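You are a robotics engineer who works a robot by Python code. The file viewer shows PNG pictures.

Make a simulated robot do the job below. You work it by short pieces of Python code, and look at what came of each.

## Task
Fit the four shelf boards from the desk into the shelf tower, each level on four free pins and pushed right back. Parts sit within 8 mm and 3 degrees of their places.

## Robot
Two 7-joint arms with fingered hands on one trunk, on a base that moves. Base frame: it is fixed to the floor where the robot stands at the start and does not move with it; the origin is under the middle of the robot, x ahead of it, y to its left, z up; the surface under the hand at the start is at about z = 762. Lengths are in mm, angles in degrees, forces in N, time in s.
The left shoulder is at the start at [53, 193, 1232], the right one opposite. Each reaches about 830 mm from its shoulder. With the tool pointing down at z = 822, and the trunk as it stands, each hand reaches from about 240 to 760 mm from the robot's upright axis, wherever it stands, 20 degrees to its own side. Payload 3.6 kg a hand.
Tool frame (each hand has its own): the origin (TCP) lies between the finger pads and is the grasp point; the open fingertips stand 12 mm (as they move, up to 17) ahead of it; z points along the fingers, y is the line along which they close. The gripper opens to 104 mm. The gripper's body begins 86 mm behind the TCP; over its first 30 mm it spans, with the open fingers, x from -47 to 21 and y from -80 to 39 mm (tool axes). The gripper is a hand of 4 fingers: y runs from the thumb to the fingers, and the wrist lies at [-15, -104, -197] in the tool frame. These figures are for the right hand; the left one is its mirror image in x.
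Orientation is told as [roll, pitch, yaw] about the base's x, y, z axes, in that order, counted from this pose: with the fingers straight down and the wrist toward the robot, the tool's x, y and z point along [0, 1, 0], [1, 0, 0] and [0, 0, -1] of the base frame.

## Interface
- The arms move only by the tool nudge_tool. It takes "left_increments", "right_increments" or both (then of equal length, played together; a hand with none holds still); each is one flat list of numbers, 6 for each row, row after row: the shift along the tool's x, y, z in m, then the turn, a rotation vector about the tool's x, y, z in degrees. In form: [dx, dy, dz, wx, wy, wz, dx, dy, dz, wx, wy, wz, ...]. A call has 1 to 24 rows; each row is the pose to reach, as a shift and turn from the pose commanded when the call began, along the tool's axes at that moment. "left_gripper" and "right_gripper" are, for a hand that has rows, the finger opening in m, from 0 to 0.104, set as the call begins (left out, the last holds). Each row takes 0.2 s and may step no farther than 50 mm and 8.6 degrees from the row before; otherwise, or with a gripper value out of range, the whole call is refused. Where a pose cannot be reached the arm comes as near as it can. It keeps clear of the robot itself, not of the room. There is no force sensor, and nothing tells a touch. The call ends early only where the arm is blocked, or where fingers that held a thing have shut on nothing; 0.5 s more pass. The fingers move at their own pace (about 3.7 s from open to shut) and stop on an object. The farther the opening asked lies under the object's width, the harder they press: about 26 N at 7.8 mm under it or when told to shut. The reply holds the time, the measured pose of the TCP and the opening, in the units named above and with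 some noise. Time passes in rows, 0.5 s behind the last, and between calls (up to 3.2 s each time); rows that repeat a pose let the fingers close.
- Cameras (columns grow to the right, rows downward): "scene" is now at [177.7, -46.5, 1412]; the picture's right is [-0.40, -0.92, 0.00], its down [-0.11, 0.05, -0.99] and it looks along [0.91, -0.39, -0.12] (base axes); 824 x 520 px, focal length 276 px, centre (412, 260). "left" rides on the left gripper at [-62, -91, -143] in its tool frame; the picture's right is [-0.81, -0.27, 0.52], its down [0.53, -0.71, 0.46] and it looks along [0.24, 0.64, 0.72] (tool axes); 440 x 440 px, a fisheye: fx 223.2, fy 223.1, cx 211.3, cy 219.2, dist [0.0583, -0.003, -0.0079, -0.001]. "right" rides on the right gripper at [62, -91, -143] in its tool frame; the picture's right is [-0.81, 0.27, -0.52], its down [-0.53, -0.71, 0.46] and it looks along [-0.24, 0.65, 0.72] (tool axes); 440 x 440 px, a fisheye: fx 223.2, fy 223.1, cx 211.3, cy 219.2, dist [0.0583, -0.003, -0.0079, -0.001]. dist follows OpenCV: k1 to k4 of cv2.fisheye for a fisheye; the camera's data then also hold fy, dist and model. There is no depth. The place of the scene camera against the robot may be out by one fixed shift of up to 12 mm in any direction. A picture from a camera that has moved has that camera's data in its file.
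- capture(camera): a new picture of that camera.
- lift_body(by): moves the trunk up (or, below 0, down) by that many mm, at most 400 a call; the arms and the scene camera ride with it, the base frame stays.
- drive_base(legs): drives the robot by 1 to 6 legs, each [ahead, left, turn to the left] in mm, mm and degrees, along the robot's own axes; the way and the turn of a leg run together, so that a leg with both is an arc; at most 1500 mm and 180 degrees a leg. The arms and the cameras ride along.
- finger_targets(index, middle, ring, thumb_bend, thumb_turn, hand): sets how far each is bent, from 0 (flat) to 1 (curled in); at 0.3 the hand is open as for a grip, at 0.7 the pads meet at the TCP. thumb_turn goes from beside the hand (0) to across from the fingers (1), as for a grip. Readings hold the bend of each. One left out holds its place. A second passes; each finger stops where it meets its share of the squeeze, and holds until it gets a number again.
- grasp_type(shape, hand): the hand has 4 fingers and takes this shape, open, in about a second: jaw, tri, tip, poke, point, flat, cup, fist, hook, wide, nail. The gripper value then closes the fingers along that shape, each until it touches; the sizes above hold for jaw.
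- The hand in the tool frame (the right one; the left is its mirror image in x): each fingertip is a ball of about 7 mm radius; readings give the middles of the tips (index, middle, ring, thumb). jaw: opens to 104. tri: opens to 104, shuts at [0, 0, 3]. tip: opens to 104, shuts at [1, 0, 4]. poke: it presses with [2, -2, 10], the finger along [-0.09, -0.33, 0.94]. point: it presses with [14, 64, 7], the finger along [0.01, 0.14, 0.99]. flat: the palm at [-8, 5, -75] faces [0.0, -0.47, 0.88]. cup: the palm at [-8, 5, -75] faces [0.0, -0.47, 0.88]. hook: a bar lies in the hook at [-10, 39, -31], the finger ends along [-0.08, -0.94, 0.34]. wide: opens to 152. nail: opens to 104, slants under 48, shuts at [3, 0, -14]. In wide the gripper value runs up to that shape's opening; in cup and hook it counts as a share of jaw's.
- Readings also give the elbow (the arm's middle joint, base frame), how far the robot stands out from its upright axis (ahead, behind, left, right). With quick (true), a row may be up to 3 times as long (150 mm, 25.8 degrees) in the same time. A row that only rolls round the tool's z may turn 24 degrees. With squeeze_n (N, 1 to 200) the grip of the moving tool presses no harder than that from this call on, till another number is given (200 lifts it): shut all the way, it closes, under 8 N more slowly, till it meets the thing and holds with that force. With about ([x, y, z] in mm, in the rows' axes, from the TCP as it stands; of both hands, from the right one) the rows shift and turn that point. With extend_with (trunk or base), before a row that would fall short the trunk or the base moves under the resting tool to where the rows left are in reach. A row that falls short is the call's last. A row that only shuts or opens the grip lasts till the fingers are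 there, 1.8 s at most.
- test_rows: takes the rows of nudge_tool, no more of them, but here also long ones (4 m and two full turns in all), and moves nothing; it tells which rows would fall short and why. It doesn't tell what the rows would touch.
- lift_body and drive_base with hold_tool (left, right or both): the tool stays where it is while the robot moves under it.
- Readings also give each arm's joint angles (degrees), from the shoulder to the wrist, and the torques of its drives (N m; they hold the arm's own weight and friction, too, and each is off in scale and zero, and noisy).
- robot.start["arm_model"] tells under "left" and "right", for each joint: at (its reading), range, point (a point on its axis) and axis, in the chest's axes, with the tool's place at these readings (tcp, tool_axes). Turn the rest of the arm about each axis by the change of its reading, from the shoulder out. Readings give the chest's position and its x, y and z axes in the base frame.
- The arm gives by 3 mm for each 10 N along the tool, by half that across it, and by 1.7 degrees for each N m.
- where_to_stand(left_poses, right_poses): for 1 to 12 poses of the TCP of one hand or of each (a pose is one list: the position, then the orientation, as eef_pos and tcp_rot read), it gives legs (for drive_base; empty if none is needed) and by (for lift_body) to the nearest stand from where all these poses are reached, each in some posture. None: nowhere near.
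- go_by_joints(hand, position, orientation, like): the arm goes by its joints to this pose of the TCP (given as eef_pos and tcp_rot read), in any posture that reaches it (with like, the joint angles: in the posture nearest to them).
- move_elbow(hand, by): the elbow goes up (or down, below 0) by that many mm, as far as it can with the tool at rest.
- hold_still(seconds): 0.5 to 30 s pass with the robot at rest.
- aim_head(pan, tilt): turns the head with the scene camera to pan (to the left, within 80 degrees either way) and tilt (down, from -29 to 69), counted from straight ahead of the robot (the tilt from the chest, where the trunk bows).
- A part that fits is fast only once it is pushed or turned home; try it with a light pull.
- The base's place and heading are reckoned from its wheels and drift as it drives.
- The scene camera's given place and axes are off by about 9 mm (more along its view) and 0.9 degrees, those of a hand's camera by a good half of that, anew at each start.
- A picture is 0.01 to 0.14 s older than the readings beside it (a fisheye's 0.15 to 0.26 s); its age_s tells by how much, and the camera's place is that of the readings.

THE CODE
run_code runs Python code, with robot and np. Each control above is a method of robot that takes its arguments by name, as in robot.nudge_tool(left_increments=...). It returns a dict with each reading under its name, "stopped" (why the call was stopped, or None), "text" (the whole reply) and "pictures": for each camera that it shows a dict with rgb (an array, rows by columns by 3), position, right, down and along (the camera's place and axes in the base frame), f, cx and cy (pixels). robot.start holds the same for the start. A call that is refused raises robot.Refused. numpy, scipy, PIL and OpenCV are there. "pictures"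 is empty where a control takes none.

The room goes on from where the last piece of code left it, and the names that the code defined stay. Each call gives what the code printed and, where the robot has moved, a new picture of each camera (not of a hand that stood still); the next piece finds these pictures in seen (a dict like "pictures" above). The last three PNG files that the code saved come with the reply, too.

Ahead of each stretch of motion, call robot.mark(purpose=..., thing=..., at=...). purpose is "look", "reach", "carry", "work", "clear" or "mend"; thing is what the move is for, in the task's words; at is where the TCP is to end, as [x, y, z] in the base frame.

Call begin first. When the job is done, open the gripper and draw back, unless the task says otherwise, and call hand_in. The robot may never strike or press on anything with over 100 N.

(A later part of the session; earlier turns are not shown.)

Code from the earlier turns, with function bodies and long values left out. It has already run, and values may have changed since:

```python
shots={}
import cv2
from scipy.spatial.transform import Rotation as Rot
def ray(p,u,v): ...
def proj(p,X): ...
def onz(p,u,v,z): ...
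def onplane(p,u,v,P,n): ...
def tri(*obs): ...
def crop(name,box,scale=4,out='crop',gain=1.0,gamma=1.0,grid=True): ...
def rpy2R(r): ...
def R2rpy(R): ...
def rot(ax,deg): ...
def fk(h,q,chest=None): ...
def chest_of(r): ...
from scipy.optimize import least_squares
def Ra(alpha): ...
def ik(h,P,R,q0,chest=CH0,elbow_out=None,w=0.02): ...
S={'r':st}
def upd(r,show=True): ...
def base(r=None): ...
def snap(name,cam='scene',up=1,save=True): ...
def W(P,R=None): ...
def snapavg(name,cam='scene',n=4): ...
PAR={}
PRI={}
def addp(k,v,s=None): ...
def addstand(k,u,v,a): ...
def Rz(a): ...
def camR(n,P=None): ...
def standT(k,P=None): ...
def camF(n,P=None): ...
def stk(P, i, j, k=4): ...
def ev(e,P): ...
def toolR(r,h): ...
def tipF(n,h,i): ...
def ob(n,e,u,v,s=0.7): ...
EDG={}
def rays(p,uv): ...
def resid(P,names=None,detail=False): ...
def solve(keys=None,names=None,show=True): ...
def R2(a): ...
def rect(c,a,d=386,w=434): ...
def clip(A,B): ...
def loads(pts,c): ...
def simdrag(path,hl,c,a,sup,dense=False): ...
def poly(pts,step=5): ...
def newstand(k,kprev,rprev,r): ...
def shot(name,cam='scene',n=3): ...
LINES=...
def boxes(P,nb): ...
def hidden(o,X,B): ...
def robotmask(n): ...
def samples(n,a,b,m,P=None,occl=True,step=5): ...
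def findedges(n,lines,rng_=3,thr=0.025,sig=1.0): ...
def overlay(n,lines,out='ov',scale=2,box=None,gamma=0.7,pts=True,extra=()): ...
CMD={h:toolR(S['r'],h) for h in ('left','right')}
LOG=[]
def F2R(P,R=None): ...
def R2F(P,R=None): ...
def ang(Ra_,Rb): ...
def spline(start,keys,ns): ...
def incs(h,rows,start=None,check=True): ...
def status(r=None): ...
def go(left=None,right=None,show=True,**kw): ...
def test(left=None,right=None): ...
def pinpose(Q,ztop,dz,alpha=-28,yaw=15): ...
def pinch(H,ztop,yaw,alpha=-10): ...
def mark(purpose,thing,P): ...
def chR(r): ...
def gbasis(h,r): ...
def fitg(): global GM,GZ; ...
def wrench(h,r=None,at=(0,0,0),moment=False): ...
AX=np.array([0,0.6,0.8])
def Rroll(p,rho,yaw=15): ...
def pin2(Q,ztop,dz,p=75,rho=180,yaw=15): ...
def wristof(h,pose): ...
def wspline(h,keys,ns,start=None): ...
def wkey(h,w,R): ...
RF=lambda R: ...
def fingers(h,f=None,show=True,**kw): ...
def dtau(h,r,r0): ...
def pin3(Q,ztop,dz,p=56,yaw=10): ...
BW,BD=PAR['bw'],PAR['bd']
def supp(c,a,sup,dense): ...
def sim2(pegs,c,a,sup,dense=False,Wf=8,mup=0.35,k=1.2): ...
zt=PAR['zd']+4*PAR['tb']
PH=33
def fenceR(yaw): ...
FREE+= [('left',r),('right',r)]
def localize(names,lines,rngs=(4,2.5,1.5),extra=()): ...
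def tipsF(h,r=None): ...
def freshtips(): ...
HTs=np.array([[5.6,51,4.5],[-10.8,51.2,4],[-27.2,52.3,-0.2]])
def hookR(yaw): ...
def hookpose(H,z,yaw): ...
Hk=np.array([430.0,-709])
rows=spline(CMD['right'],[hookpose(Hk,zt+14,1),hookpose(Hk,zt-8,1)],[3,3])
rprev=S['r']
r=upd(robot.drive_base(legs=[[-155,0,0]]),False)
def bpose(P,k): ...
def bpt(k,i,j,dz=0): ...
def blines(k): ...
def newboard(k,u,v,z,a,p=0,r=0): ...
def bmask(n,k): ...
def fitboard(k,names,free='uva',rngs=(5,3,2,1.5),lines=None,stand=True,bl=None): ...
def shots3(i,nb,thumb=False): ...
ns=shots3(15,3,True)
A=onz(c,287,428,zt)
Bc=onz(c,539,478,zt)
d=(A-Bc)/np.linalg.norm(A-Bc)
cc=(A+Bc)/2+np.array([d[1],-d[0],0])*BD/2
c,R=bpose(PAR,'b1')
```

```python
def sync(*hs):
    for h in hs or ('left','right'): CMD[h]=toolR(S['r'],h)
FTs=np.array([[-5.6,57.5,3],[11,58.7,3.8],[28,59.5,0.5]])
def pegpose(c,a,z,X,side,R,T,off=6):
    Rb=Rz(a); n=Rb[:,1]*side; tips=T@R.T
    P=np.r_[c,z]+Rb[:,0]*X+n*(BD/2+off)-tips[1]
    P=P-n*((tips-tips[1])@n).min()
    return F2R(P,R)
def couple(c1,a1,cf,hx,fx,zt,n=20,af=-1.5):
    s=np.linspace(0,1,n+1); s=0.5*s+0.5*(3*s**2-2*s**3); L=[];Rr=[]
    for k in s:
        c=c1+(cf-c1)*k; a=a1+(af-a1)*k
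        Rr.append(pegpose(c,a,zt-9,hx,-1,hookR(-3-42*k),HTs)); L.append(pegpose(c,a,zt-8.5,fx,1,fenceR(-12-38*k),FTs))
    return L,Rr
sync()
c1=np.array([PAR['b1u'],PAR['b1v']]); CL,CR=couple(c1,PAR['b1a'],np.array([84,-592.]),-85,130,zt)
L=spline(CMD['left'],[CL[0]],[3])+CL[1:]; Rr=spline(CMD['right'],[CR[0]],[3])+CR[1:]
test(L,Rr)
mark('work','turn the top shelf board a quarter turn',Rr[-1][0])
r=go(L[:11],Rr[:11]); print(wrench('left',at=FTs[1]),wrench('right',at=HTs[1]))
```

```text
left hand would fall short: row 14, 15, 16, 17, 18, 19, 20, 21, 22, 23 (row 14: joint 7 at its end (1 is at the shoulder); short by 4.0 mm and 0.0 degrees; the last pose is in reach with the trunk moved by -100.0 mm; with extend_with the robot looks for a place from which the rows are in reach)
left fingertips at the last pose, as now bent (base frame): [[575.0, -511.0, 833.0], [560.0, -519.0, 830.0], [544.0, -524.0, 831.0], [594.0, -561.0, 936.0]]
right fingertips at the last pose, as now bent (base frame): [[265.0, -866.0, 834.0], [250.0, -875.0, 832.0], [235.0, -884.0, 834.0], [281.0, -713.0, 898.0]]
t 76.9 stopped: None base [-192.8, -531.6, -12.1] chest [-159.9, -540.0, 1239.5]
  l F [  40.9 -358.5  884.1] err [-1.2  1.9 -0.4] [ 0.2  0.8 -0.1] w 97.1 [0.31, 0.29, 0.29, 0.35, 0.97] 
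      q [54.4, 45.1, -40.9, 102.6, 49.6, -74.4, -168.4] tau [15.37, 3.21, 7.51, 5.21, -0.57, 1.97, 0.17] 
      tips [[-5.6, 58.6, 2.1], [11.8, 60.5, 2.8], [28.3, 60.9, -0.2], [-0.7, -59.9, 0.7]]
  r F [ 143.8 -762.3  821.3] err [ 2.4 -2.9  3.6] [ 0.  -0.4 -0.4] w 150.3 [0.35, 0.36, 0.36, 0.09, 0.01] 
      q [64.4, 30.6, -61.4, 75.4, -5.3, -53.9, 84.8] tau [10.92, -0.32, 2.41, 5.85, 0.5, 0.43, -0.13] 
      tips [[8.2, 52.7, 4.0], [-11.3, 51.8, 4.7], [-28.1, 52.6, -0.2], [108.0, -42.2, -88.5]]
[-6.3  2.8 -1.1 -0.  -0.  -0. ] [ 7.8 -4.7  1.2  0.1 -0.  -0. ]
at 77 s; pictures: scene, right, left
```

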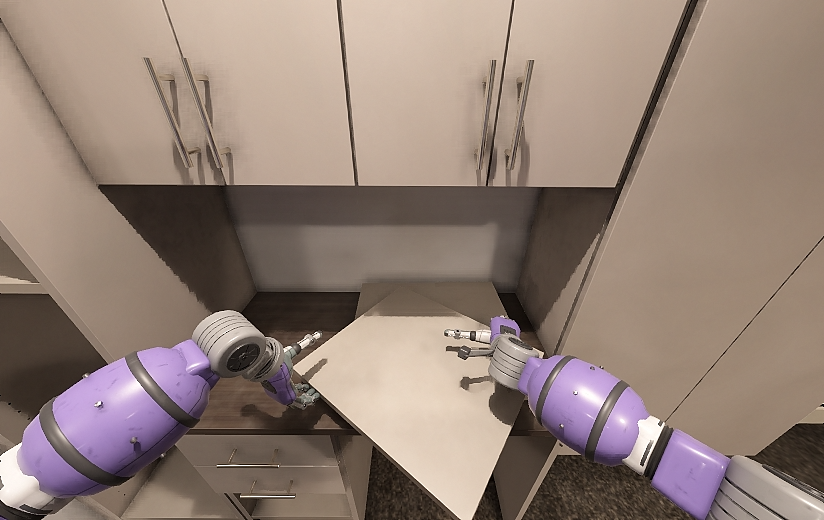

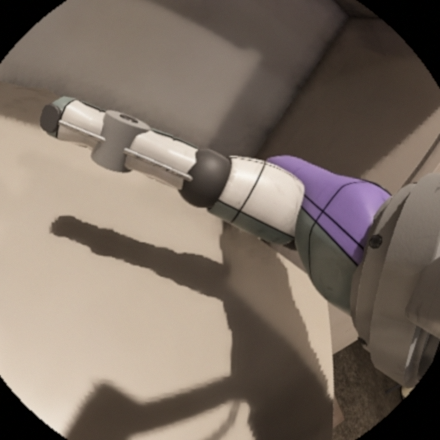

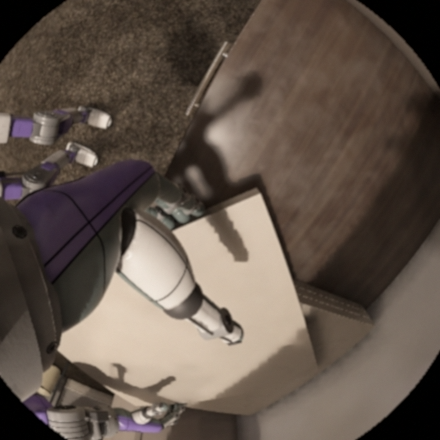

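```python
ns=shots3(16,3,True)
newboard('b2',83,-589,zt,51); fitboard('b2',ns,stand=False,rngs=(8,5,3,2))
c,R=bpose(PAR,'b2'); print((tipsF('right')-c)@R,(tipsF('left')-c)@R)
def couple(c1,a1,cf,hx,fx,zt,n=20,af=-2.5,ly=(-12,-25),ry=(-3,-45)):
    s=np.linspace(0,1,n+1); s=0.5*s+0.5*(3*s**2-2*s**3); L=[];Rr=[]
    for k in s:
        c=c1+(cf-c1)*k; a=a1+(af-a1)*k
        Rr.append(pegpose(c,a,zt-9.5,hx,-1,hookR(ry[0]+(ry[1]-ry[0])*k),HTs)); L.append(pegpose(c,a,zt-8.5,fx,1,fenceR(ly[0]+(ly[1]-ly[0])*k),FTs))
    return L,Rr
s_=8/20; k_=0.5*s_+0.5*(3*s_**2-2*s_**3); a_=PAR['b1a']+(-1.5-PAR['b1a'])*k_; c_=c1+(np.array([84,-592.])-c1)*k_; print(a_,c_)
for ye in (-20,-10,0):
    CL,CR=couple(c_,a_,np.array([84,-592.]),-85,130,zt,n=12,ly=(-12-38*k_,ye),ry=(-3-42*k_,-45)); print(ye); test(CL[1:],CR[1:])
```

```text
cost 34 n 420 b2u 84.94±0.25, b2v -589.65±0.22, b2a 52.09±0.07
[[ -77.5 -198.4   -2.5]
 [ -96.  -204.1   -5.6]
 [-112.6 -208.7   -2.6]
 [ -28.1  -53.5   61.3]] [[155.4 203.8  -7.6]
 [138.3 200.6  -9.6]
 [121.5 200.1  -8.5]
 [162.  148.1  96.9]]
49.43793004299765 [  83.3 -588.6]
-20
left hand would fall short: row 8, 9, 10, 11, 12 (row 8: joint 7 at its end (1 is at the shoulder); short by 8.0 mm and 0.0 degrees; the last pose is in reach with the trunk moved by -150.0 mm; with extend_with the robot looks for a place from which the rows are in reach)
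left fingertips at the last pose, as now bent (base frame): [[573.0, -501.0, 831.0], [565.0, -516.0, 830.0], [553.0, -527.0, 831.0], [615.0, -535.0, 936.0]]
right fingertips at the last pose, as now bent (base frame): [[263.0, -865.0, 834.0], [247.0, -872.0, 831.0], [232.0, -881.0, 834.0], [277.0, -711.0, 897.0]]
-10
left hand would fall short: row 11, 12 (row 11: joint 7 at its end (1 is at the shoulder); short by 6.0 mm and 0.0 degrees; the last pose is in reach with the trunk moved by -150.0 mm; with extend_with the robot looks for a place from which the rows are in reach)
left fingertips at the last pose, as now bent (base frame): [[571.0, -499.0, 831.0], [565.0, -515.0, 830.0], [555.0, -528.0, 831.0], [618.0, -525.0, 936.0]]
right fingertips at the last pose, as now bent (base frame): [[264.0, -863.0, 834.0], [247.0, -872.0, 831.0], [232.0, -881.0, 834.0], [277.0, -711.0, 897.0]]
0
left hand would fall short: row 12 (row 12: joint 7 at its end (1 is at the shoulder); short by 3.0 mm and 0.0 degrees; the last pose is in reach with the trunk moved by -150.0 mm; with extend_with the robot looks for a place from which the rows are in reach)
left fingertips at the last pose, as now bent (base frame): [[568.0, -497.0, 831.0], [565.0, -514.0, 830.0], [558.0, -529.0, 831.0], [619.0, -515.0, 936.0]]
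right fingertips at the last pose, as now bent (base frame): [[263.0, -861.0, 832.0], [247.0, -872.0, 831.0], [232.0, -881.0, 834.0], [277.0, -711.0, 897.0]]
at 83 s; pictures: scene
```

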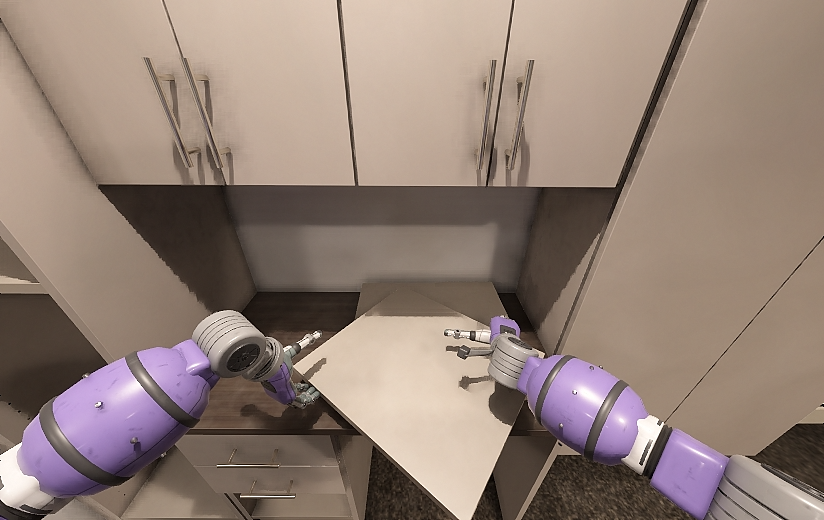

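```python
q0=S['r']['left_joint angles']
def ik2(h,P,R,q0,q2):
    def f(q):
        p,r,pts,ax=fk(h,q,chR(S['r']))
        return np.r_[p-P,np.degrees(Rot.from_matrix(r@R.T).as_rotvec())*5,(q[2]-q2)*0.5]
    s=least_squares(f,q0); return s.x,round(np.linalg.norm(s.fun[:6]),1)
for yaw in (-30,-15):
  for roll in (-20,0,20):
    for al in (-28,-15):
        R=Rz(yaw)@rot('x',roll)@Ra(al); ps=pegpose(np.array([84,-592.]),-2.5,zt-8.5,120,1,R,FTs)
        print(yaw,roll,al,ik2('left',*ps,q0,-45),ik2('left',*ps,q0,-10)[0][6].round())
```

```text
-30 -20 -28 (array([  91.8,   12. ,  -45. ,   11.1,   78.1,  -64.5, -218.5]), np.float64(45.7)) -220.0
-30 -20 -15 (array([  88.5,   14.4,  -45. ,   11.1,   90.9,  -57.2, -227.4]), np.float64(16.8)) -229.0
-30 0 -28 (array([  92.5,    6.7,  -45. ,   11.1,   59.2,  -56.6, -214.3]), np.float64(4.1)) -217.0
-30 0 -15 (array([  77.2,   21.7,  -45. ,   45.4,   61.3,  -50.5, -203.6]), np.float64(0.0)) -215.0
-30 20 -28 (array([  78. ,   12.3,  -45. ,   47. ,   26.3,  -62. , -189.5]), np.float64(0.0)) -206.0
-30 20 -15 (array([  69.3,   21.3,  -45. ,   61.9,   28.6,  -50.6, -187.4]), np.float64(0.0)) -211.0
-15 -20 -28 (array([  91.3,   11.4,  -45. ,   11.1,   75.8,  -59.1, -204.7]), np.float64(21.7)) -207.0
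-15 -20 -15 (array([  79.2,   21.6,  -45. ,   36.2,   77.4,  -48.9, -195.8]), np.float64(0.0)) -202.0
-15 0 -28 (array([  87.5,    9.6,  -45. ,   25.5,   47.4,  -58.8, -187.5]), np.float64(0.0)) -195.0
-15 0 -15 (array([  73.8,   21.5,  -45. ,   54.4,   42.9,  -51.4, -175.4]), np.float64(0.0)) -193.0
-15 20 -28 (array([  81.3,    6. ,  -45. ,   37.9,   17.6,  -64.3, -173.3]), np.float64(0.0)) -187.0
-15 20 -15 (array([  70.1,   15.8,  -45. ,   59.7,   13.6,  -57.7, -167.5]), np.float64(0.0)) -190.0
at 83 s; pictures: none, as the robot has not moved
```

```python
def couple(c1,a1,cf,hx,fx,zt,n=20,af=-2.5,ly=(-12,-10),ry=(-3,-45),la=(-28,-18),lr=(0,8),hz=-11):
    s=np.linspace(0,1,n+1); s=0.5*s+0.5*(3*s**2-2*s**3); L=[];Rr=[]; li=lambda p,k:p[0]+(p[1]-p[0])*k
    for k in s:
        c=c1+(cf-c1)*k; a=a1+(af-a1)*k
        Rr.append(pegpose(c,a,zt+hz,hx,-1,hookR(li(ry,k)),HTs)); L.append(pegpose(c,a,zt-8,li(fx,k),1,Rz(li(ly,k))@rot('x',li(lr,k))@Ra(li(la,k)),FTs))
    return L,Rr
CL,CR=couple(c_,a_,np.array([84,-592.]),-85,(130,115),zt,n=12,ly=(-12-38*k_,-10),ry=(-3-42*k_,-45))
t=robot.test_rows(left_increments=incs('left',CL[1:]),right_increments=incs('right',CR[1:])); print(t['text'])
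if 'every row' in t['text']:
    r=go(CL[1:],CR[1:]); print(wrench('left',at=FTs[1]),wrench('right',at=HTs[1]))
    ns=shots3(17,3,True)
    newboard('b3',84,-592,zt,0); fitboard('b3',ns,stand=False,rngs=(8,5,3,2))
    c,R=bpose(PAR,'b3'); print((tipsF('right')-c)@R,(tipsF('left')-c)@R)
    overlay('s17',blines('b3'),'c1')
```

```text
every row is in reach
left fingertips at the last pose, as now bent (base frame): [[556.0, -495.0, 834.0], [550.0, -511.0, 831.0], [541.0, -524.0, 829.0], [580.0, -528.0, 944.0]]
right fingertips at the last pose, as now bent (base frame): [[264.0, -862.0, 831.0], [247.0, -872.0, 830.0], [232.0, -881.0, 832.0], [277.0, -711.0, 896.0]]
t 88.5 stopped: None base [-192.8, -531.6, -12.1] chest [-159.4, -538.5, 1237.7]
  l F [ 223.9 -376.   889.6] err [0.9 5.  0.3] [ 0.8  0.4 -0.4] w 97.1 [0.3, 0.3, 0.31, 0.35, 0.97] 
      q [75.8, 19.0, -49.5, 55.7, 30.2, -58.4, -164.0] tau [19.4, -3.53, 4.51, 7.23, 0.82, 1.54, 0.19] 
      tips [[-6.6, 59.5, 2.8], [10.4, 58.9, 4.6], [28.5, 58.1, 1.3], [-0.1, -59.4, 0.4]]
  r F [ -37.1 -757.9  819. ] err [-0.7 -1.8  3.3] [ 0.  -0.1 -0.7] w 152.9 [0.37, 0.36, 0.36, 0.09, 0.01] 
      q [45.6, 32.5, -60.2, 107.8, -20.9, -100.2, 102.5] tau [7.53, -2.25, 1.73, 7.59, 0.45, 1.03, -0.1] 
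      tips [[1.0, 49.2, 4.6], [-11.3, 51.8, 4.7], [-28.1, 52.6, -0.2], [108.0, -42.2, -88.5]]
[-0.6  6.2 -1.7  0.  -0.  -0. ] [ 4.  -8.9  0.8  0.  -0.   0. ]
cost 49 n 402 b3u 84.00±0.21, b3v -591.19±0.21, b3a 1.58±0.09
[[ -93.6 -198.6   -7.6]
 [-100.9 -208.8   -8.2]
 [-114.2 -219.8   -5.1]
 [ -99.7  -43.8   59.2]] [[133.1 229.5  -5.4]
 [131.5 212.7  -8. ]
 [124.9 195.5  -9. ]
 [162.9 199.  105.8]]
at 91 s; pictures: scene, right, left, c1.png
```

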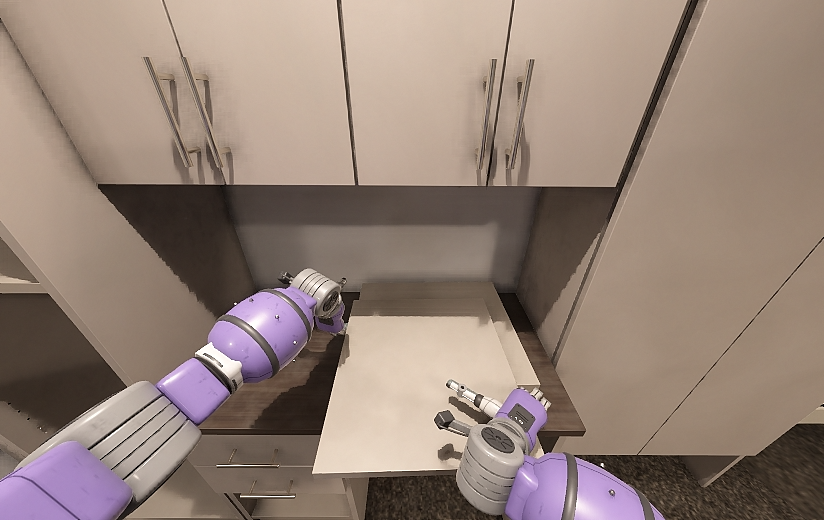

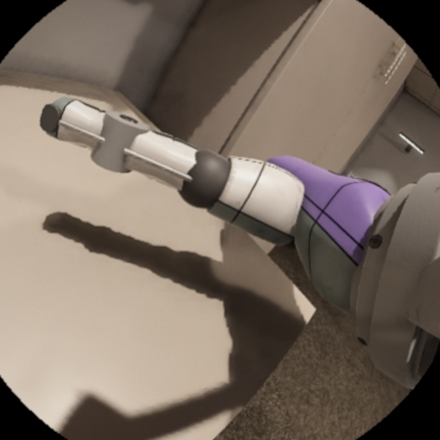

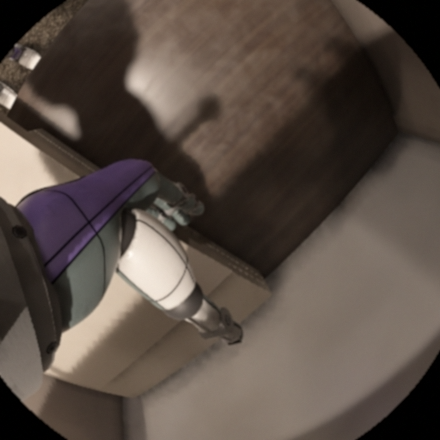

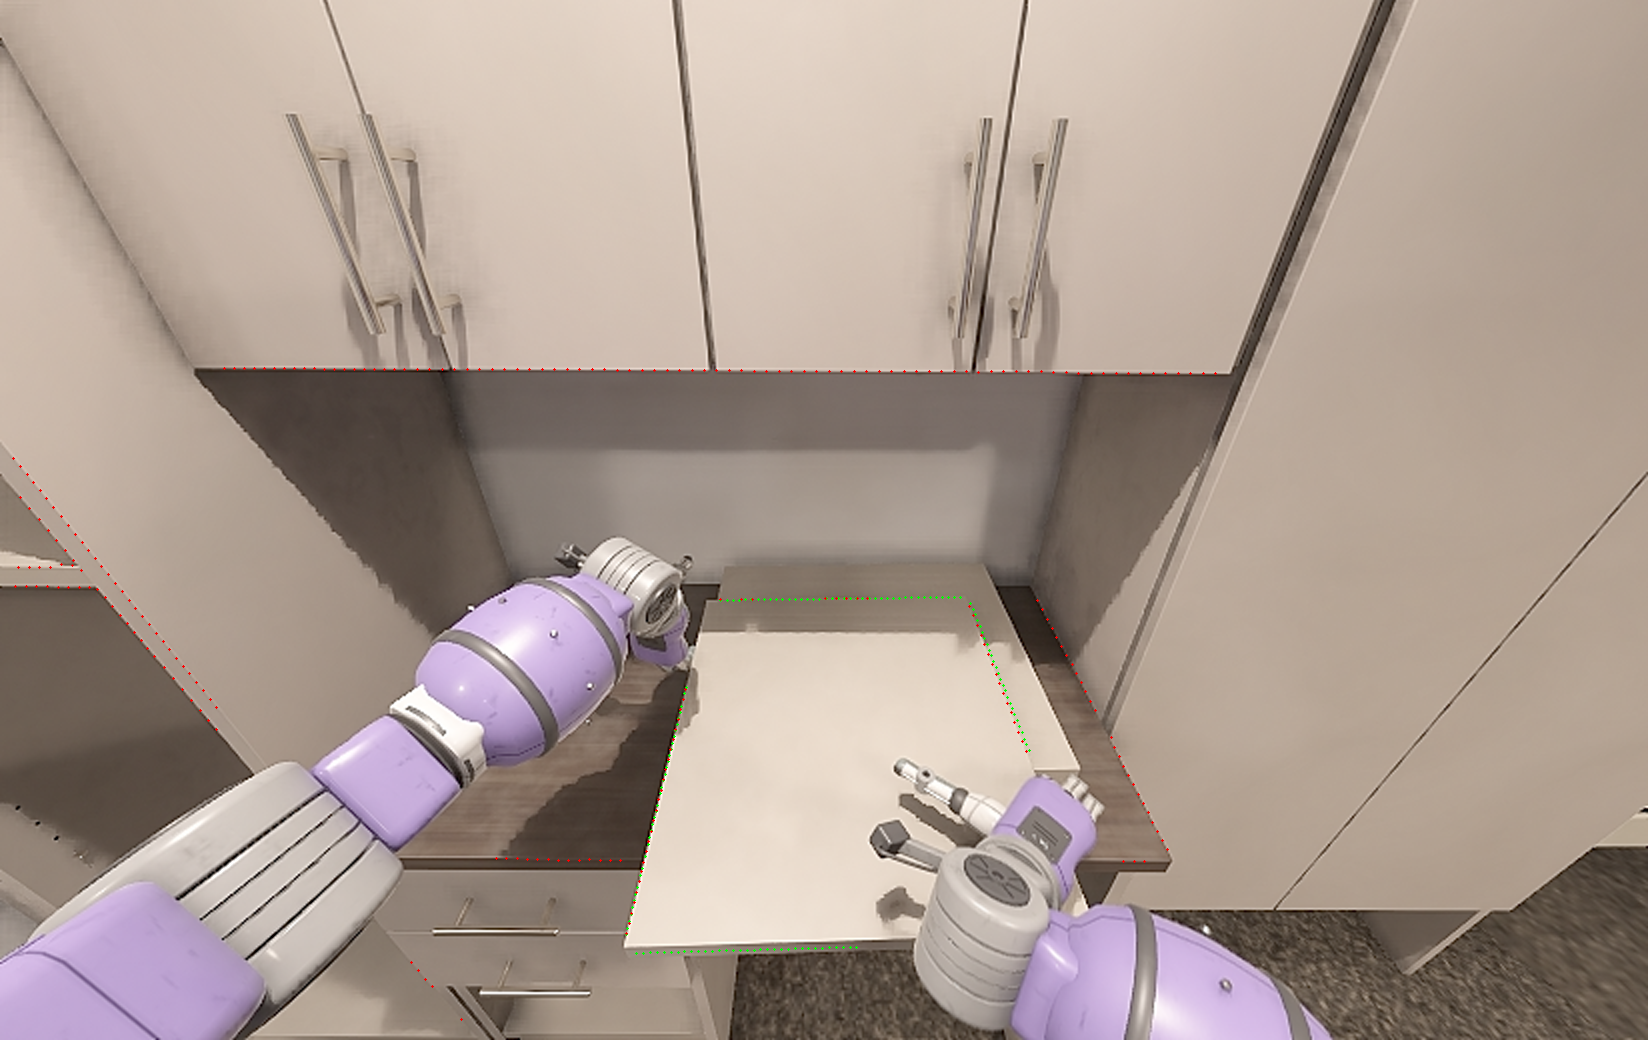

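```python
def blines(k,low=True):
    d={'Bf':(bpt(k,-1,-1),bpt(k,-1,1)),'Bb':(bpt(k,1,-1),bpt(k,1,1)),'Bl':(bpt(k,-1,1),bpt(k,1,1)),'Br':(bpt(k,-1,-1),bpt(k,1,-1))}
    return d
def sil(k,n):
    "outline edges of the board as this camera sees them"
    c,R=bpose(PAR,k); o=(camF(n)['position']-c)@R; hw,hd=PAR['bw']/2,PAR['bd']/2; top=o[2]>-PAR['tb']/2
    z=lambda vis:int(vis==top)
    return {'Bf':(bpt(k,-1,-1,z(o[0]<-hw)),bpt(k,-1,1,z(o[0]<-hw))),'Bb':(bpt(k,1,-1,z(o[0]>hw)),bpt(k,1,1,z(o[0]>hw))),
            'Bl':(bpt(k,-1,1,z(o[1]>hd)),bpt(k,1,1,z(o[1]>hd))),'Br':(bpt(k,-1,-1,z(o[1]<-hd)),bpt(k,1,-1,z(o[1]<-hd)))}
def fitboard(k,names,free='uva',rngs=(5,3,2,1.5),lines=None,stand=True,skip=()):
    s=S['stand']; lines=LINES if lines is None else lines
    for i,rg in enumerate(rngs):
        for n in names:
            m0=shots[n].get('masks',[]); shots[n]['masks']=m0+[bmask(n,k)]
            e=findedges(n,lines,min(rg,4),sig=1.2); shots[n]['masks']=m0
            EDG[n]=e+findedges(n,{a:b for a,b in sil(k,n).items() if a not in skip},rg,sig=1.0)
        solve((['u'+s,'v'+s,'a'+s] if stand else [])+[k+c for c in free],names,show=i==len(rngs)-1)
PAR['b3u']+=6; fitboard('b3',ns,stand=False)
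def handpts(h):
    sg=1 if h=='right' else -1
    p=np.array([[6,58,3,8],[-28,59,0,8],[-11,66,-30,9],[-35,55,-40,10],[14,45,-40,10],[6,35,4,8],[-27,36,0,8],[0,-59,2,8],[0,-36,3,8],[0,-43,-50,10],[-11,25,-85,36],[62,-91,-143,25],[-15,-104,-197,60],[-15,-55,-135,42]],float)
    p[:,0]*=sg; return p
def clearance(h,rows,k,extra=None):
    c,Rb=bpose(PAR,k); hp=handpts(h) if extra is None else np.vstack([handpts(h),extra]); out=[]
    for P,R in rows:
        P,R=R2F(P,R); l=(P+hp[:,:3]@R.T-c)@Rb+[0,0,PAR['tb']/2]
        d=np.linalg.norm(np.maximum(np.abs(l)-[BW/2,BD/2,PAR['tb']/2],0),axis=1)-hp[:,3]; out.append(int(d.min()))
    return out
GY=120; GA=6
def grip(c,Rb,side,depth,y=GY,alpha=GA,dz=0):
    return F2R(c+Rb@np.array([-BW/2+depth,side*y,-PAR['tb']/2+dz]),Rb@Ra(alpha))
def regrip_rows(k):
    c,Rb=bpose(PAR,k); w0=wristof('right',CMD['right']); preR=grip(c,Rb,-1,45,262); preL=grip(c,Rb,1,45,262); w3=wristof('right',preR)
    Rr=wspline('right',[wkey('right',w0+[5,-22,45],CMD['right'][1]@rot(AX,-12)),wkey('right',[w0[0]-45,w3[1]+25,w0[2]+55],RF(Rroll(33,90,-25))),preR],[2,10,13])
    P0,R0_=CMD['left']
    L=spline(CMD['left'],[(P0+[-10,25,3],R0_),(P0+[-150,52,-25],RF(Ra(-8))),preL],[3,10,12])
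    Rr+=spline(preR,[grip(c,Rb,-1,52,GY+20),grip(c,Rb,-1,80)],[4,3]); L+=spline(preL,[grip(c,Rb,1,52,GY+20),grip(c,Rb,1,80)],[4,3])
    return L,Rr
L,Rr=regrip_rows('b3')
print(clearance('left',L,'b3'));print(clearance('right',Rr,'b3',[[108,-42,-88,8],[46,-71,-12,8],[85,-62,-42,8]]))
print(wristof('right',CMD['right']),wristof('right',Rr[24]),wristof('right',Rr[-1]))
test(L[1::2],Rr[1::2])
```

```text
cost 41 n 394 b3u 85.90±0.25, b3v -589.20±0.26, b3a 2.11±0.12
[-4, 4, 9, 12, 14, 16, 18, 20, 22, 23, 23, 23, 23, 22, 22, 22, 22, 22, 22, 22, 22, 23, 24, 29, 36, 10, 7, 5, 2, -2, -8, -12]
[-8, -8, -8, -8, -8, -2, -5, 10, 11, 32, 59, 67, 67, 64, 60, 55, 49, 42, 35, 28, 24, 23, 25, 29, 36, 9, 5, 3, 2, -1, -8, -12]
[ 337.1 -101.1  962.5] [ 225.8 -289.8  912.4] [ 256.4 -146.8  912.4]
right hand would fall short: row 11, 14, 15, 16 (row 11: the arm would meet the robot's body; short by 0.0 mm and 5.0 degrees; another posture of the arm reaches the last pose; with extend_with the robot looks for a place from which the rows are in reach)
left fingertips at the last pose, as now bent (base frame): [[282.0, -540.0, 771.0], [279.0, -557.0, 771.0], [273.0, -573.0, 770.0], [266.0, -543.0, 888.0]]
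right fingertips at the last pose, as now bent (base frame): [[236.0, -789.0, 781.0], [239.0, -772.0, 781.0], [239.0, -754.0, 779.0], [118.0, -870.0, 865.0]]
at 93 s; pictures: scene
```

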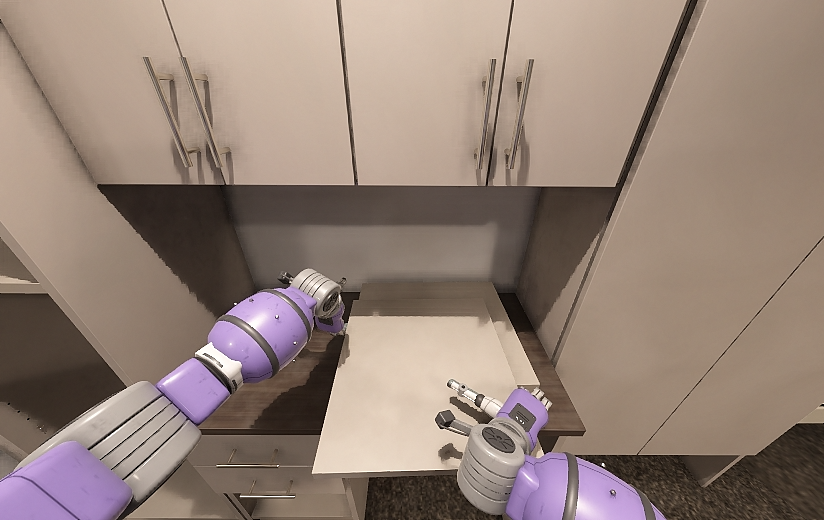

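```python
def off_rows(k,n=11):
    c,Rb=bpose(PAR,k); w0=wristof('right',CMD['right']); preR=grip(c,Rb,-1,45,265); preL=grip(c,Rb,1,45,262); w3=wristof('right',preR)
    Rr=wspline('right',[wkey('right',w0+[4,-14,62],CMD['right'][1]),wkey('right',[w3[0]+15,w3[1]-15,w0[2]+40],RF(Rroll(33,165,-5)))],[2,n-2])
    P0,R0_=CMD['left']
    L=spline(CMD['left'],[(P0+[-12,28,3],R0_),(P0+[-150,55,-25],RF(Ra(-6))),preL],[1,5,n-6])
    return L,Rr,preL,preR
L,Rr,preL,preR=off_rows('b3')
print(clearance('left',L,'b3'),clearance('right',Rr,'b3'))
t=robot.test_rows(left_increments=incs('left',L),right_increments=incs('right',Rr)); print(t['text'])
if 'every row' in t['text']:
    mark('reach','front edge of the shelf board',grip(*bpose(PAR,'b3'),-1,80)[0])
    r=go(L,Rr,left_gripper=0.056,right_gripper=0.056)
    for q2 in (25,35,45): print(ik('right',*preR,[20,30,-30,100,-40,-50,-110],chR(r),elbow_out=q2,w=0.001))
```

```text
[12, 18, 22, 25, 26, 25, 25, 25, 25, 25, 36] [-8, 8, 8, 8, 7, 6, 4, 13, 33, 58, 72]
every row is in reach
left fingertips at the last pose, as now bent (base frame): [[273.0, -394.0, 771.0], [271.0, -411.0, 771.0], [265.0, -426.0, 770.0], [258.0, -397.0, 888.0]]
right fingertips at the last pose, as now bent (base frame): [[187.0, -929.0, 865.0], [184.0, -943.0, 868.0], [181.0, -958.0, 876.0], [87.0, -797.0, 896.0]]
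t 98.2 stopped: None base [-192.7, -531.6, -12.1] chest [-159.2, -538.5, 1237.8]
  l F [ -98.2 -329.7  830. ] err [-0.9  4.1  0.5] [-0.1 -0.2 -0.3] w 56.3 [0.48, 0.49, 0.48, 0.5, 1.0] 
      q [2.7, 41.4, -31.0, 119.2, -34.9, -45.5, -106.7] tau [3.32, 4.41, 2.98, 5.87, -0.62, 0.12, 0.09] 
      tips [[-6.6, 34.7, 3.9], [10.8, 35.0, 4.1], [27.1, 36.2, -0.7], [-0.1, -35.9, 2.6]]
  r F [-107.3 -875.9  852. ] err [-1.2  0.9  0.9] [-0.2  0.1 -0.1] w 56.3 [0.48, 0.48, 0.48, 0.49, 1.0] 
      q [37.8, 80.3, -64.0, 128.1, -20.1, -51.9, 87.3] tau [5.09, 14.6, 3.9, 4.25, -0.61, -0.01, 0.14] 
      tips [[5.4, 35.5, 4.9], [-10.6, 35.1, 3.9], [-26.6, 36.6, -0.1], [-0.5, -35.7, 2.7]]
(array([  -6.3,   25. ,    1.3,  114.2,    9.1,  -26.2, -164.2]), np.float64(9.715723274567646e-05))
(array([  -5.8,   35. ,   -6.2,  114.2,   -6.9,  -26. , -139.7]), np.float64(6.385967663423977e-05))
(array([  -3.3,   45. ,  -15.2,  114.2,  -21.3,  -28.7, -116.5]), np.float64(3.144747591796651e-05))
at 98 s; pictures: scene, right, left
```

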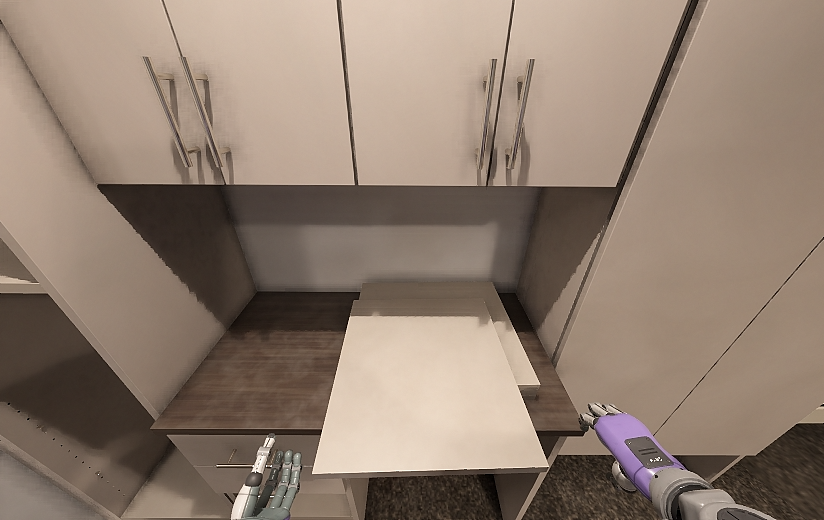

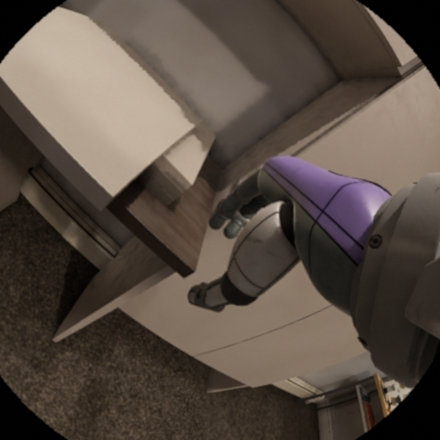

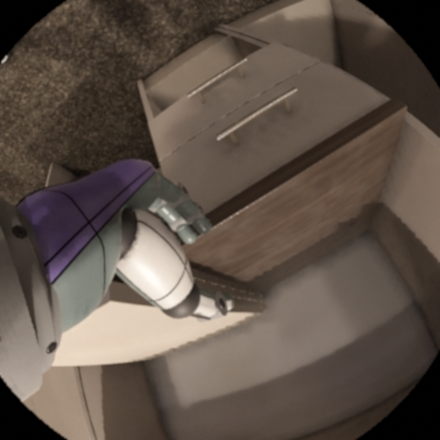

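```python
FREE+=[('left',S['r']),('right',S['r'])]
ns=shots3(18,3); newboard('b4',89,-589,zt,2); fitboard('b4',ns,stand=False)
c,Rb=bpose(PAR,'b4'); preR=grip(c,Rb,-1,45,268)
def jpath(h,q1,n=15):
    q0=np.array(S['r'][h+'_joint angles']); return [fk(h,q0+(q1-q0)*s,chR(S['r']))[:2] for s in np.linspace(0,1,n)]
def gbj(h,pose,q):
    Pw,Rw=W(*pose); r=upd(robot.go_by_joints(hand=h,position=Pw.tolist(),orientation=R2rpy(Rw).tolist(),like=[float(x) for x in q]),False); CMD[h]=pose; LOG.append(r); return r
q,e=ik('right',*preR,[0,45,-20,110,-25,-35,-115],chR(S['r']),elbow_out=50,w=0.001)
jp=jpath('right',q); cl=clearance('right',jp,'b4'); print(q,cl,[int(R2F(p)[0]) for p,_ in jp])
if min(cl)>20:
    r=gbj('right',preR,q); status(); FREE.append(('right',r)); fitg()
```

```text
cost 62 n 644 b4u 89.58±0.26, b4v -588.09±0.28, b4a 1.93±0.09
[  -0.3   50.   -21.   113.8  -26.5  -31.  -106.3] [73, 57, 41, 26, 14, 6, 0, -6, -17, -20, -13, -4, 8, 24, 41] [-106, -103, -99, -94, -89, -84, -79, -74, -71, -68, -66, -65, -67, -70, -74]
at 98 s; pictures: none, as the robot has not moved
```

```python
for y in (268,300):
  for q2 in (50,60,70):
    pr_=grip(c,Rb,-1,45,y); q,e=ik('right',*pr_,[0,45,-20,110,-25,-35,-115],chR(S['r']),elbow_out=q2,w=0.001)
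    print(y,q,min(clearance('right',jpath('right',q),'b4')))
w0=wristof('right',CMD['right']);w3=wristof('right',preR)
Rr=wspline('right',[wkey('right',(w0+w3)/2+[0,-15,15],RF(Rroll(32,82,-3))),preR],[10,10])
print(clearance('right',Rr,'b4'))
Rr+=spline(preR,[grip(c,Rb,-1,52,GY+20),grip(c,Rb,-1,80)],[3,1])
test(None,Rr)
```

```text
268 [  -0.3   50.   -21.   113.8  -26.5  -31.  -106.3] -20
268 [  9.4  60.  -37.4 113.8 -35.  -37.4 -87.6] -2
268 [ 51.   69.3 -89.9 113.8 -40.2 -50.4 -63.5] 12
300 [  -4.    50.   -13.9  111.3  -21.9  -24.9 -110.4] -10
300 [  2.6  60.  -27.4 111.3 -34.3 -30.4 -88.6] 6
300 [ 23.7  70.  -56.8 111.3 -41.8 -39.3 -68.9] 25
[72, 68, 64, 61, 58, 57, 50, 44, 39, 35, 32, 31, 30, 30, 31, 33, 34, 36, 38, 41]
every row is in reach
right fingertips at the last pose, as now bent (base frame): [[238.0, -787.0, 797.0], [241.0, -771.0, 796.0], [240.0, -754.0, 795.0], [231.0, -780.0, 867.0]]
at 98 s; pictures: scene
```

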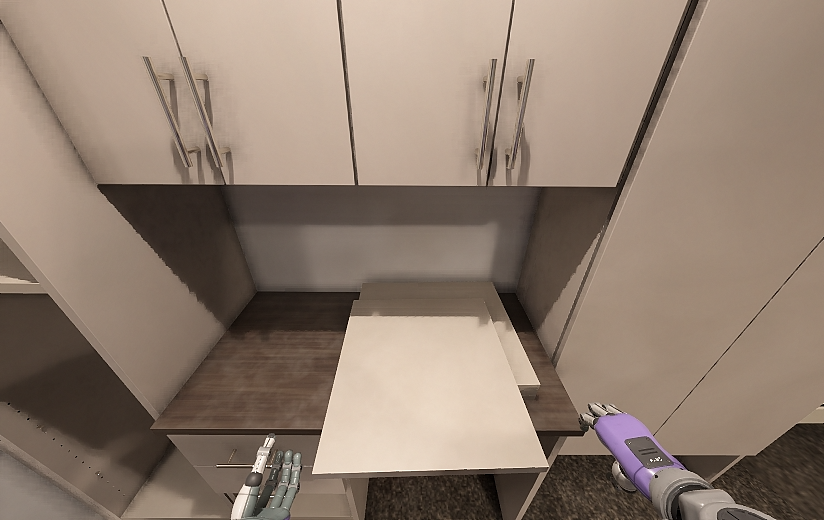

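```python
sync()
w0=wristof('right',CMD['right']);w3=wristof('right',preR)
Rr=wspline('right',[wkey('right',(w0+w3)/2+[0,-15,15],RF(Rroll(32,82,-3))),preR,grip(c,Rb,-1,56)],[10,10,4])
L=spline(CMD['left'],[grip(c,Rb,1,48,200),grip(c,Rb,1,56)],[14,10])
r=go(L,Rr); FREE+=[('left',r),('right',r)]
ns=shots3(19,3)
crop('l19',(60,130,300,370),4,'c1',gamma=0.7);crop('r19',(140,130,380,370),4,'c2',gamma=0.7)
```

```text
t 103.5 stopped: None base [-192.8, -531.6, -12.1] chest [-160.2, -539.5, 1239.3]
  l F [ -75.2 -476.1  829.1] err [ 1.8 -2.5 -0.4] [0.  0.3 0.2] w 56.3 [0.48, 0.49, 0.48, 0.5, 1.0] 
      q [14.2, 18.3, -44.3, 111.0, -42.5, -57.5, -116.6] tau [4.58, -0.62, 1.48, 6.44, -0.57, 0.38, 0.05] 
      tips [[-6.6, 34.7, 3.9], [10.8, 35.0, 4.1], [27.1, 36.2, -0.7], [-0.1, -35.9, 2.6]]
  r F [ -67.8 -713.9  832.2] err [ 1.2 -0.4  2.7] [-0.2 -0.2 -0.2] w 56.3 [0.48, 0.48, 0.48, 0.49, 1.0] 
      q [52.6, 47.1, -90.5, 115.4, -31.0, -70.1, -79.7] tau [7.55, 6.37, 3.29, 5.79, -0.79, -0.02, 0.03] 
      tips [[5.4, 35.5, 4.9], [-10.6, 35.1, 3.9], [-26.6, 36.6, -0.1], [-0.5, -35.7, 2.7]]
at 103 s; pictures: scene, right, left, c1.png, c2.png
```

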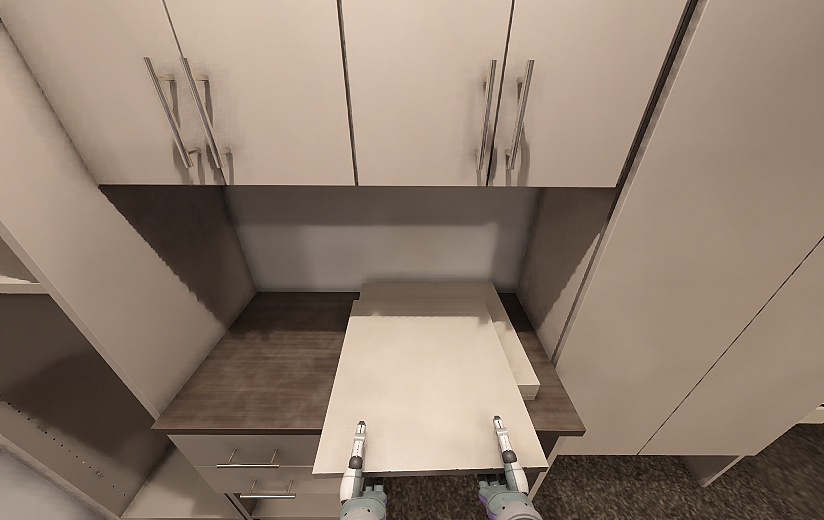

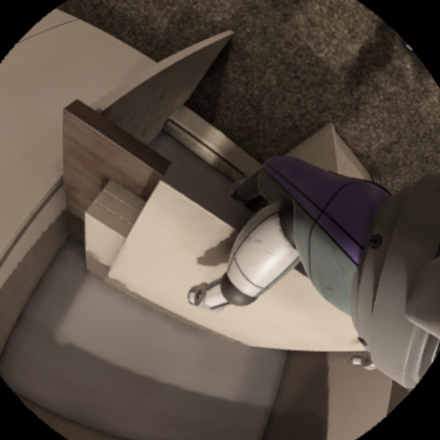

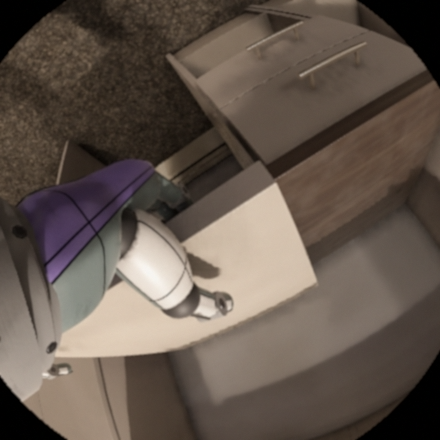

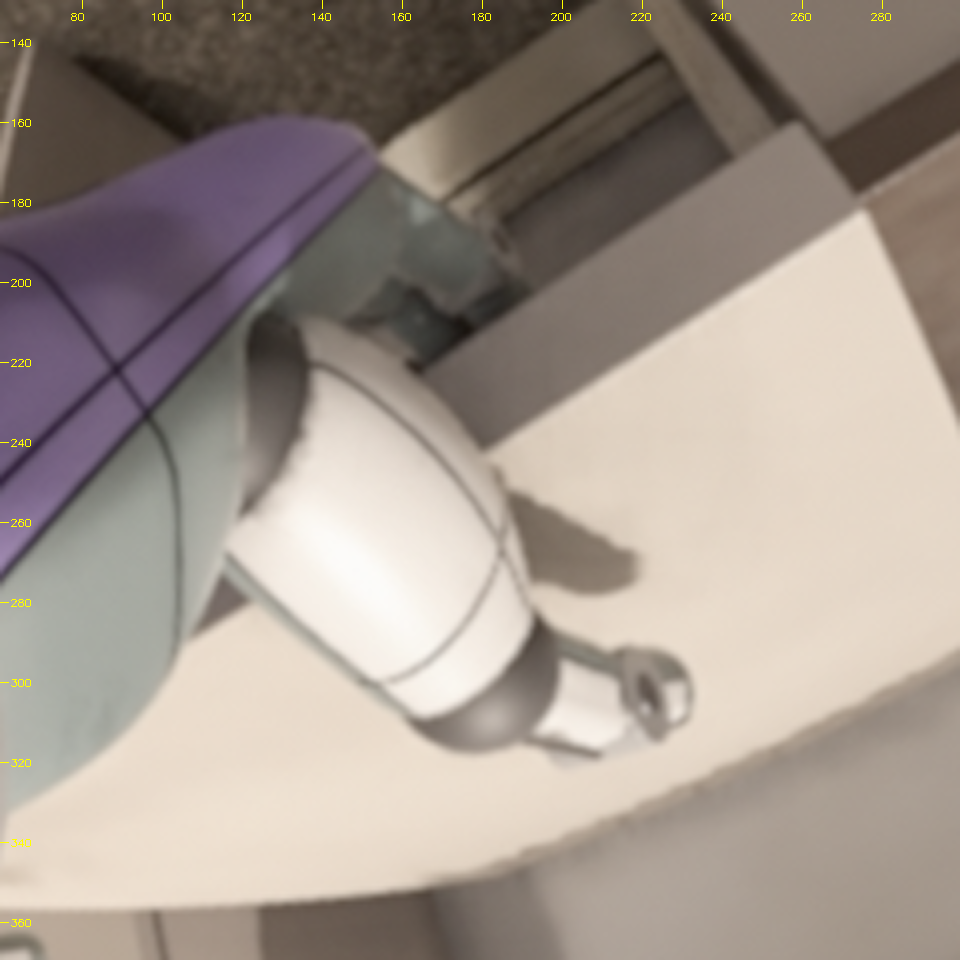

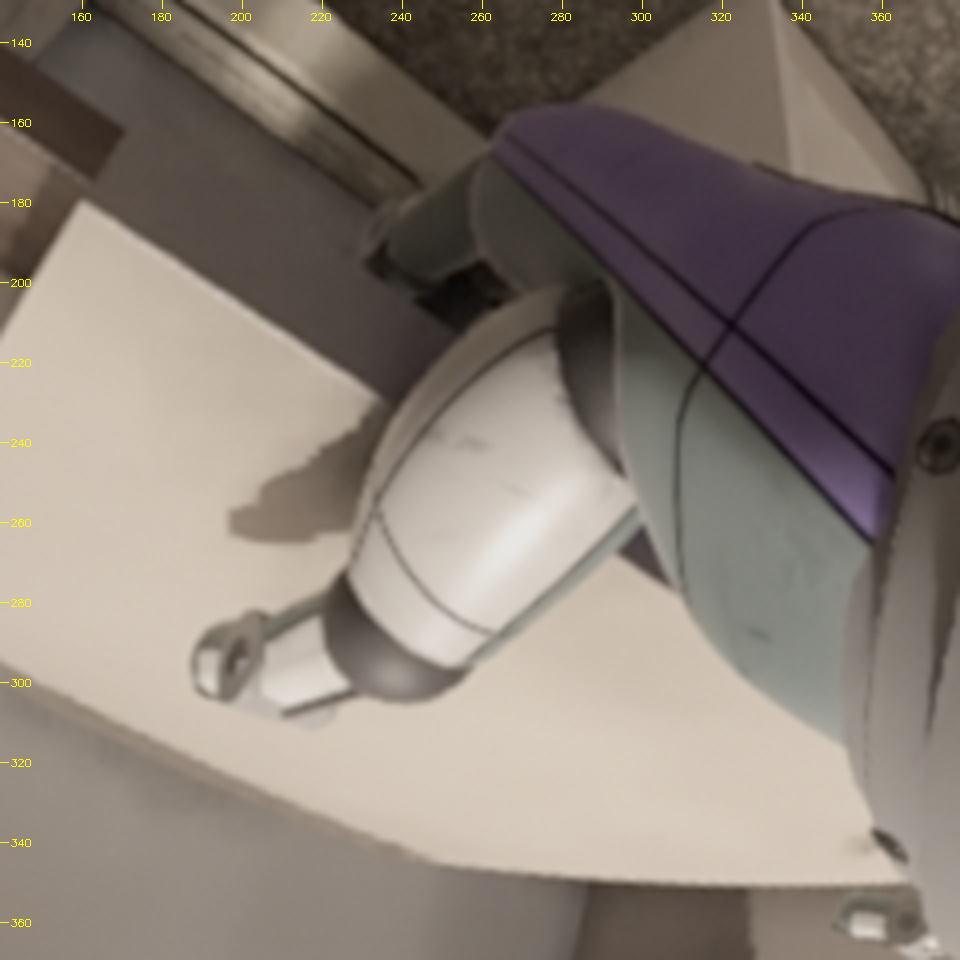

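```python
sync(); fitg()
L=spline(CMD['left'],[grip(c,Rb,1,80)],[3]); Rr=spline(CMD['right'],[grip(c,Rb,-1,80)],[3])
r=go(L+L[-1:]*3,Rr+Rr[-1:]*3,left_gripper=0.014,right_gripper=0.014)
print(wrench('left',moment=True),wrench('right',moment=True))
ns=shots3(20,3)
def topl(k): return blines(k)
def fitboard(k,names,free='uva',rngs=(5,3,2,1.5),lines=None,stand=True,skip=()):
    s=S['stand']; lines=LINES if lines is None else lines
    for i,rg in enumerate(rngs):
        for n in names:
            m0=shots[n].get('masks',[]); shots[n]['masks']=m0+[bmask(n,k)]
            e=findedges(n,lines,min(rg,4),sig=1.2) if stand else []; shots[n]['masks']=m0
            bl=sil(k,n)
            if shots[n]['cam']!='scene': bl['Bf']=blines(k)['Bf']
            EDG[n]=e+findedges(n,{a:b for a,b in bl.items() if a not in skip},rg,sig=1.0)
        solve((['u'+s,'v'+s,'a'+s] if stand else [])+[k+c for c in free],names,show=i==len(rngs)-1)
newboard('b5',PAR['b4u']+7,PAR['b4v'],zt,2); fitboard('b5',ns,'uvzapr',stand=False,rngs=(10,6,3,2))
def inhand(k):
    c,Rb=bpose(PAR,k)
    for h in ('left','right'):
        P,R=R2F(*toolR(S['r'],h)); l=(P-c)@Rb; e=R.T@(c+Rb@np.array([-BW/2,l[1],0])-P); d=R.T@Rb[:,0]
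        print(h,'TCP in board',l+[BW/2,0,0],'top corner in tool',e,'alpha %.1f'%np.degrees(np.arctan2(d[1],d[2])),'tips',((tipsF(h)-c)@Rb+[BW/2,0,0]).round(1).tolist())
inhand('b5')
overlay('l20',blines('b5'),'c1',3,(60,130,340,380));overlay('r20',blines('b5'),'c2',3,(90,130,380,380))
```

```text
[2.12, 0.36, 1.07, 0.29, 0.98] rms 1.44
t 105.1 stopped: None base [-192.8, -531.6, -12.1] chest [-161.2, -540.7, 1238.7]
  l F [ -56.5 -471.9  829.1] err [-3.4  1.  -0.4] [0.  0.2 0. ] w 20.1 [0.66, 0.65, 0.64, 0.61, 1.0] 
      q [17.2, 18.1, -43.4, 108.9, -39.7, -56.8, -117.6] tau [6.21, 0.52, 2.25, 6.05, -0.52, 0.29, 0.12] 
      tips [[-7.2, 14.9, 3.3], [9.9, 15.2, 2.9], [28.0, 14.3, 1.1], [-1.6, -15.4, 0.9]]
  r F [ -46.3 -714.   828.2] err [-1.4 -1.3 -1.3] [0.  0.7 0.1] w 17.8 [0.66, 0.65, 0.65, 0.62, 1.0] 
      q [54.6, 46.0, -89.4, 112.6, -27.5, -67.1, -80.7] tau [8.71, 4.94, 3.88, 4.63, -0.77, -0.03, 0.05] 
      tips [[4.9, 14.4, 3.0], [-11.4, 14.1, 2.9], [-26.8, 14.1, -0.2], [-0.3, -15.2, 2.3]]
[-4.  -1.8  1.1  0.2 -0.2  0.3] [-2.9 -1.6  2.1  0.1  0.2  0.3]
cost 32 n 198 b5u 97.12±0.59, b5v -590.60±0.27, b5z 833.10±0.45, b5a 1.64±0.10, b5p 1.01±0.12, b5r 0.77±0.16
left TCP in board [ 68.6 123.   -8.3] top corner in tool [ -0.3 -16.4 -67.2] alpha 6.8 tips [[73.6, 130.0, -22.8], [73.4, 112.9, -22.9], [71.6, 94.8, -22.0], [67.7, 124.8, 7.1]]
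right TCP in board [  71.9 -119.3   -5.9] top corner in tool [ -0.5 -13.8 -70.8] alpha 6.3 tips [[76.5, -124.3, -19.8], [76.2, -108.0, -19.7], [73.0, -92.7, -20.3], [72.5, -118.8, 9.5]]
at 105 s; pictures: scene, right, left, c1.png, c2.png
```

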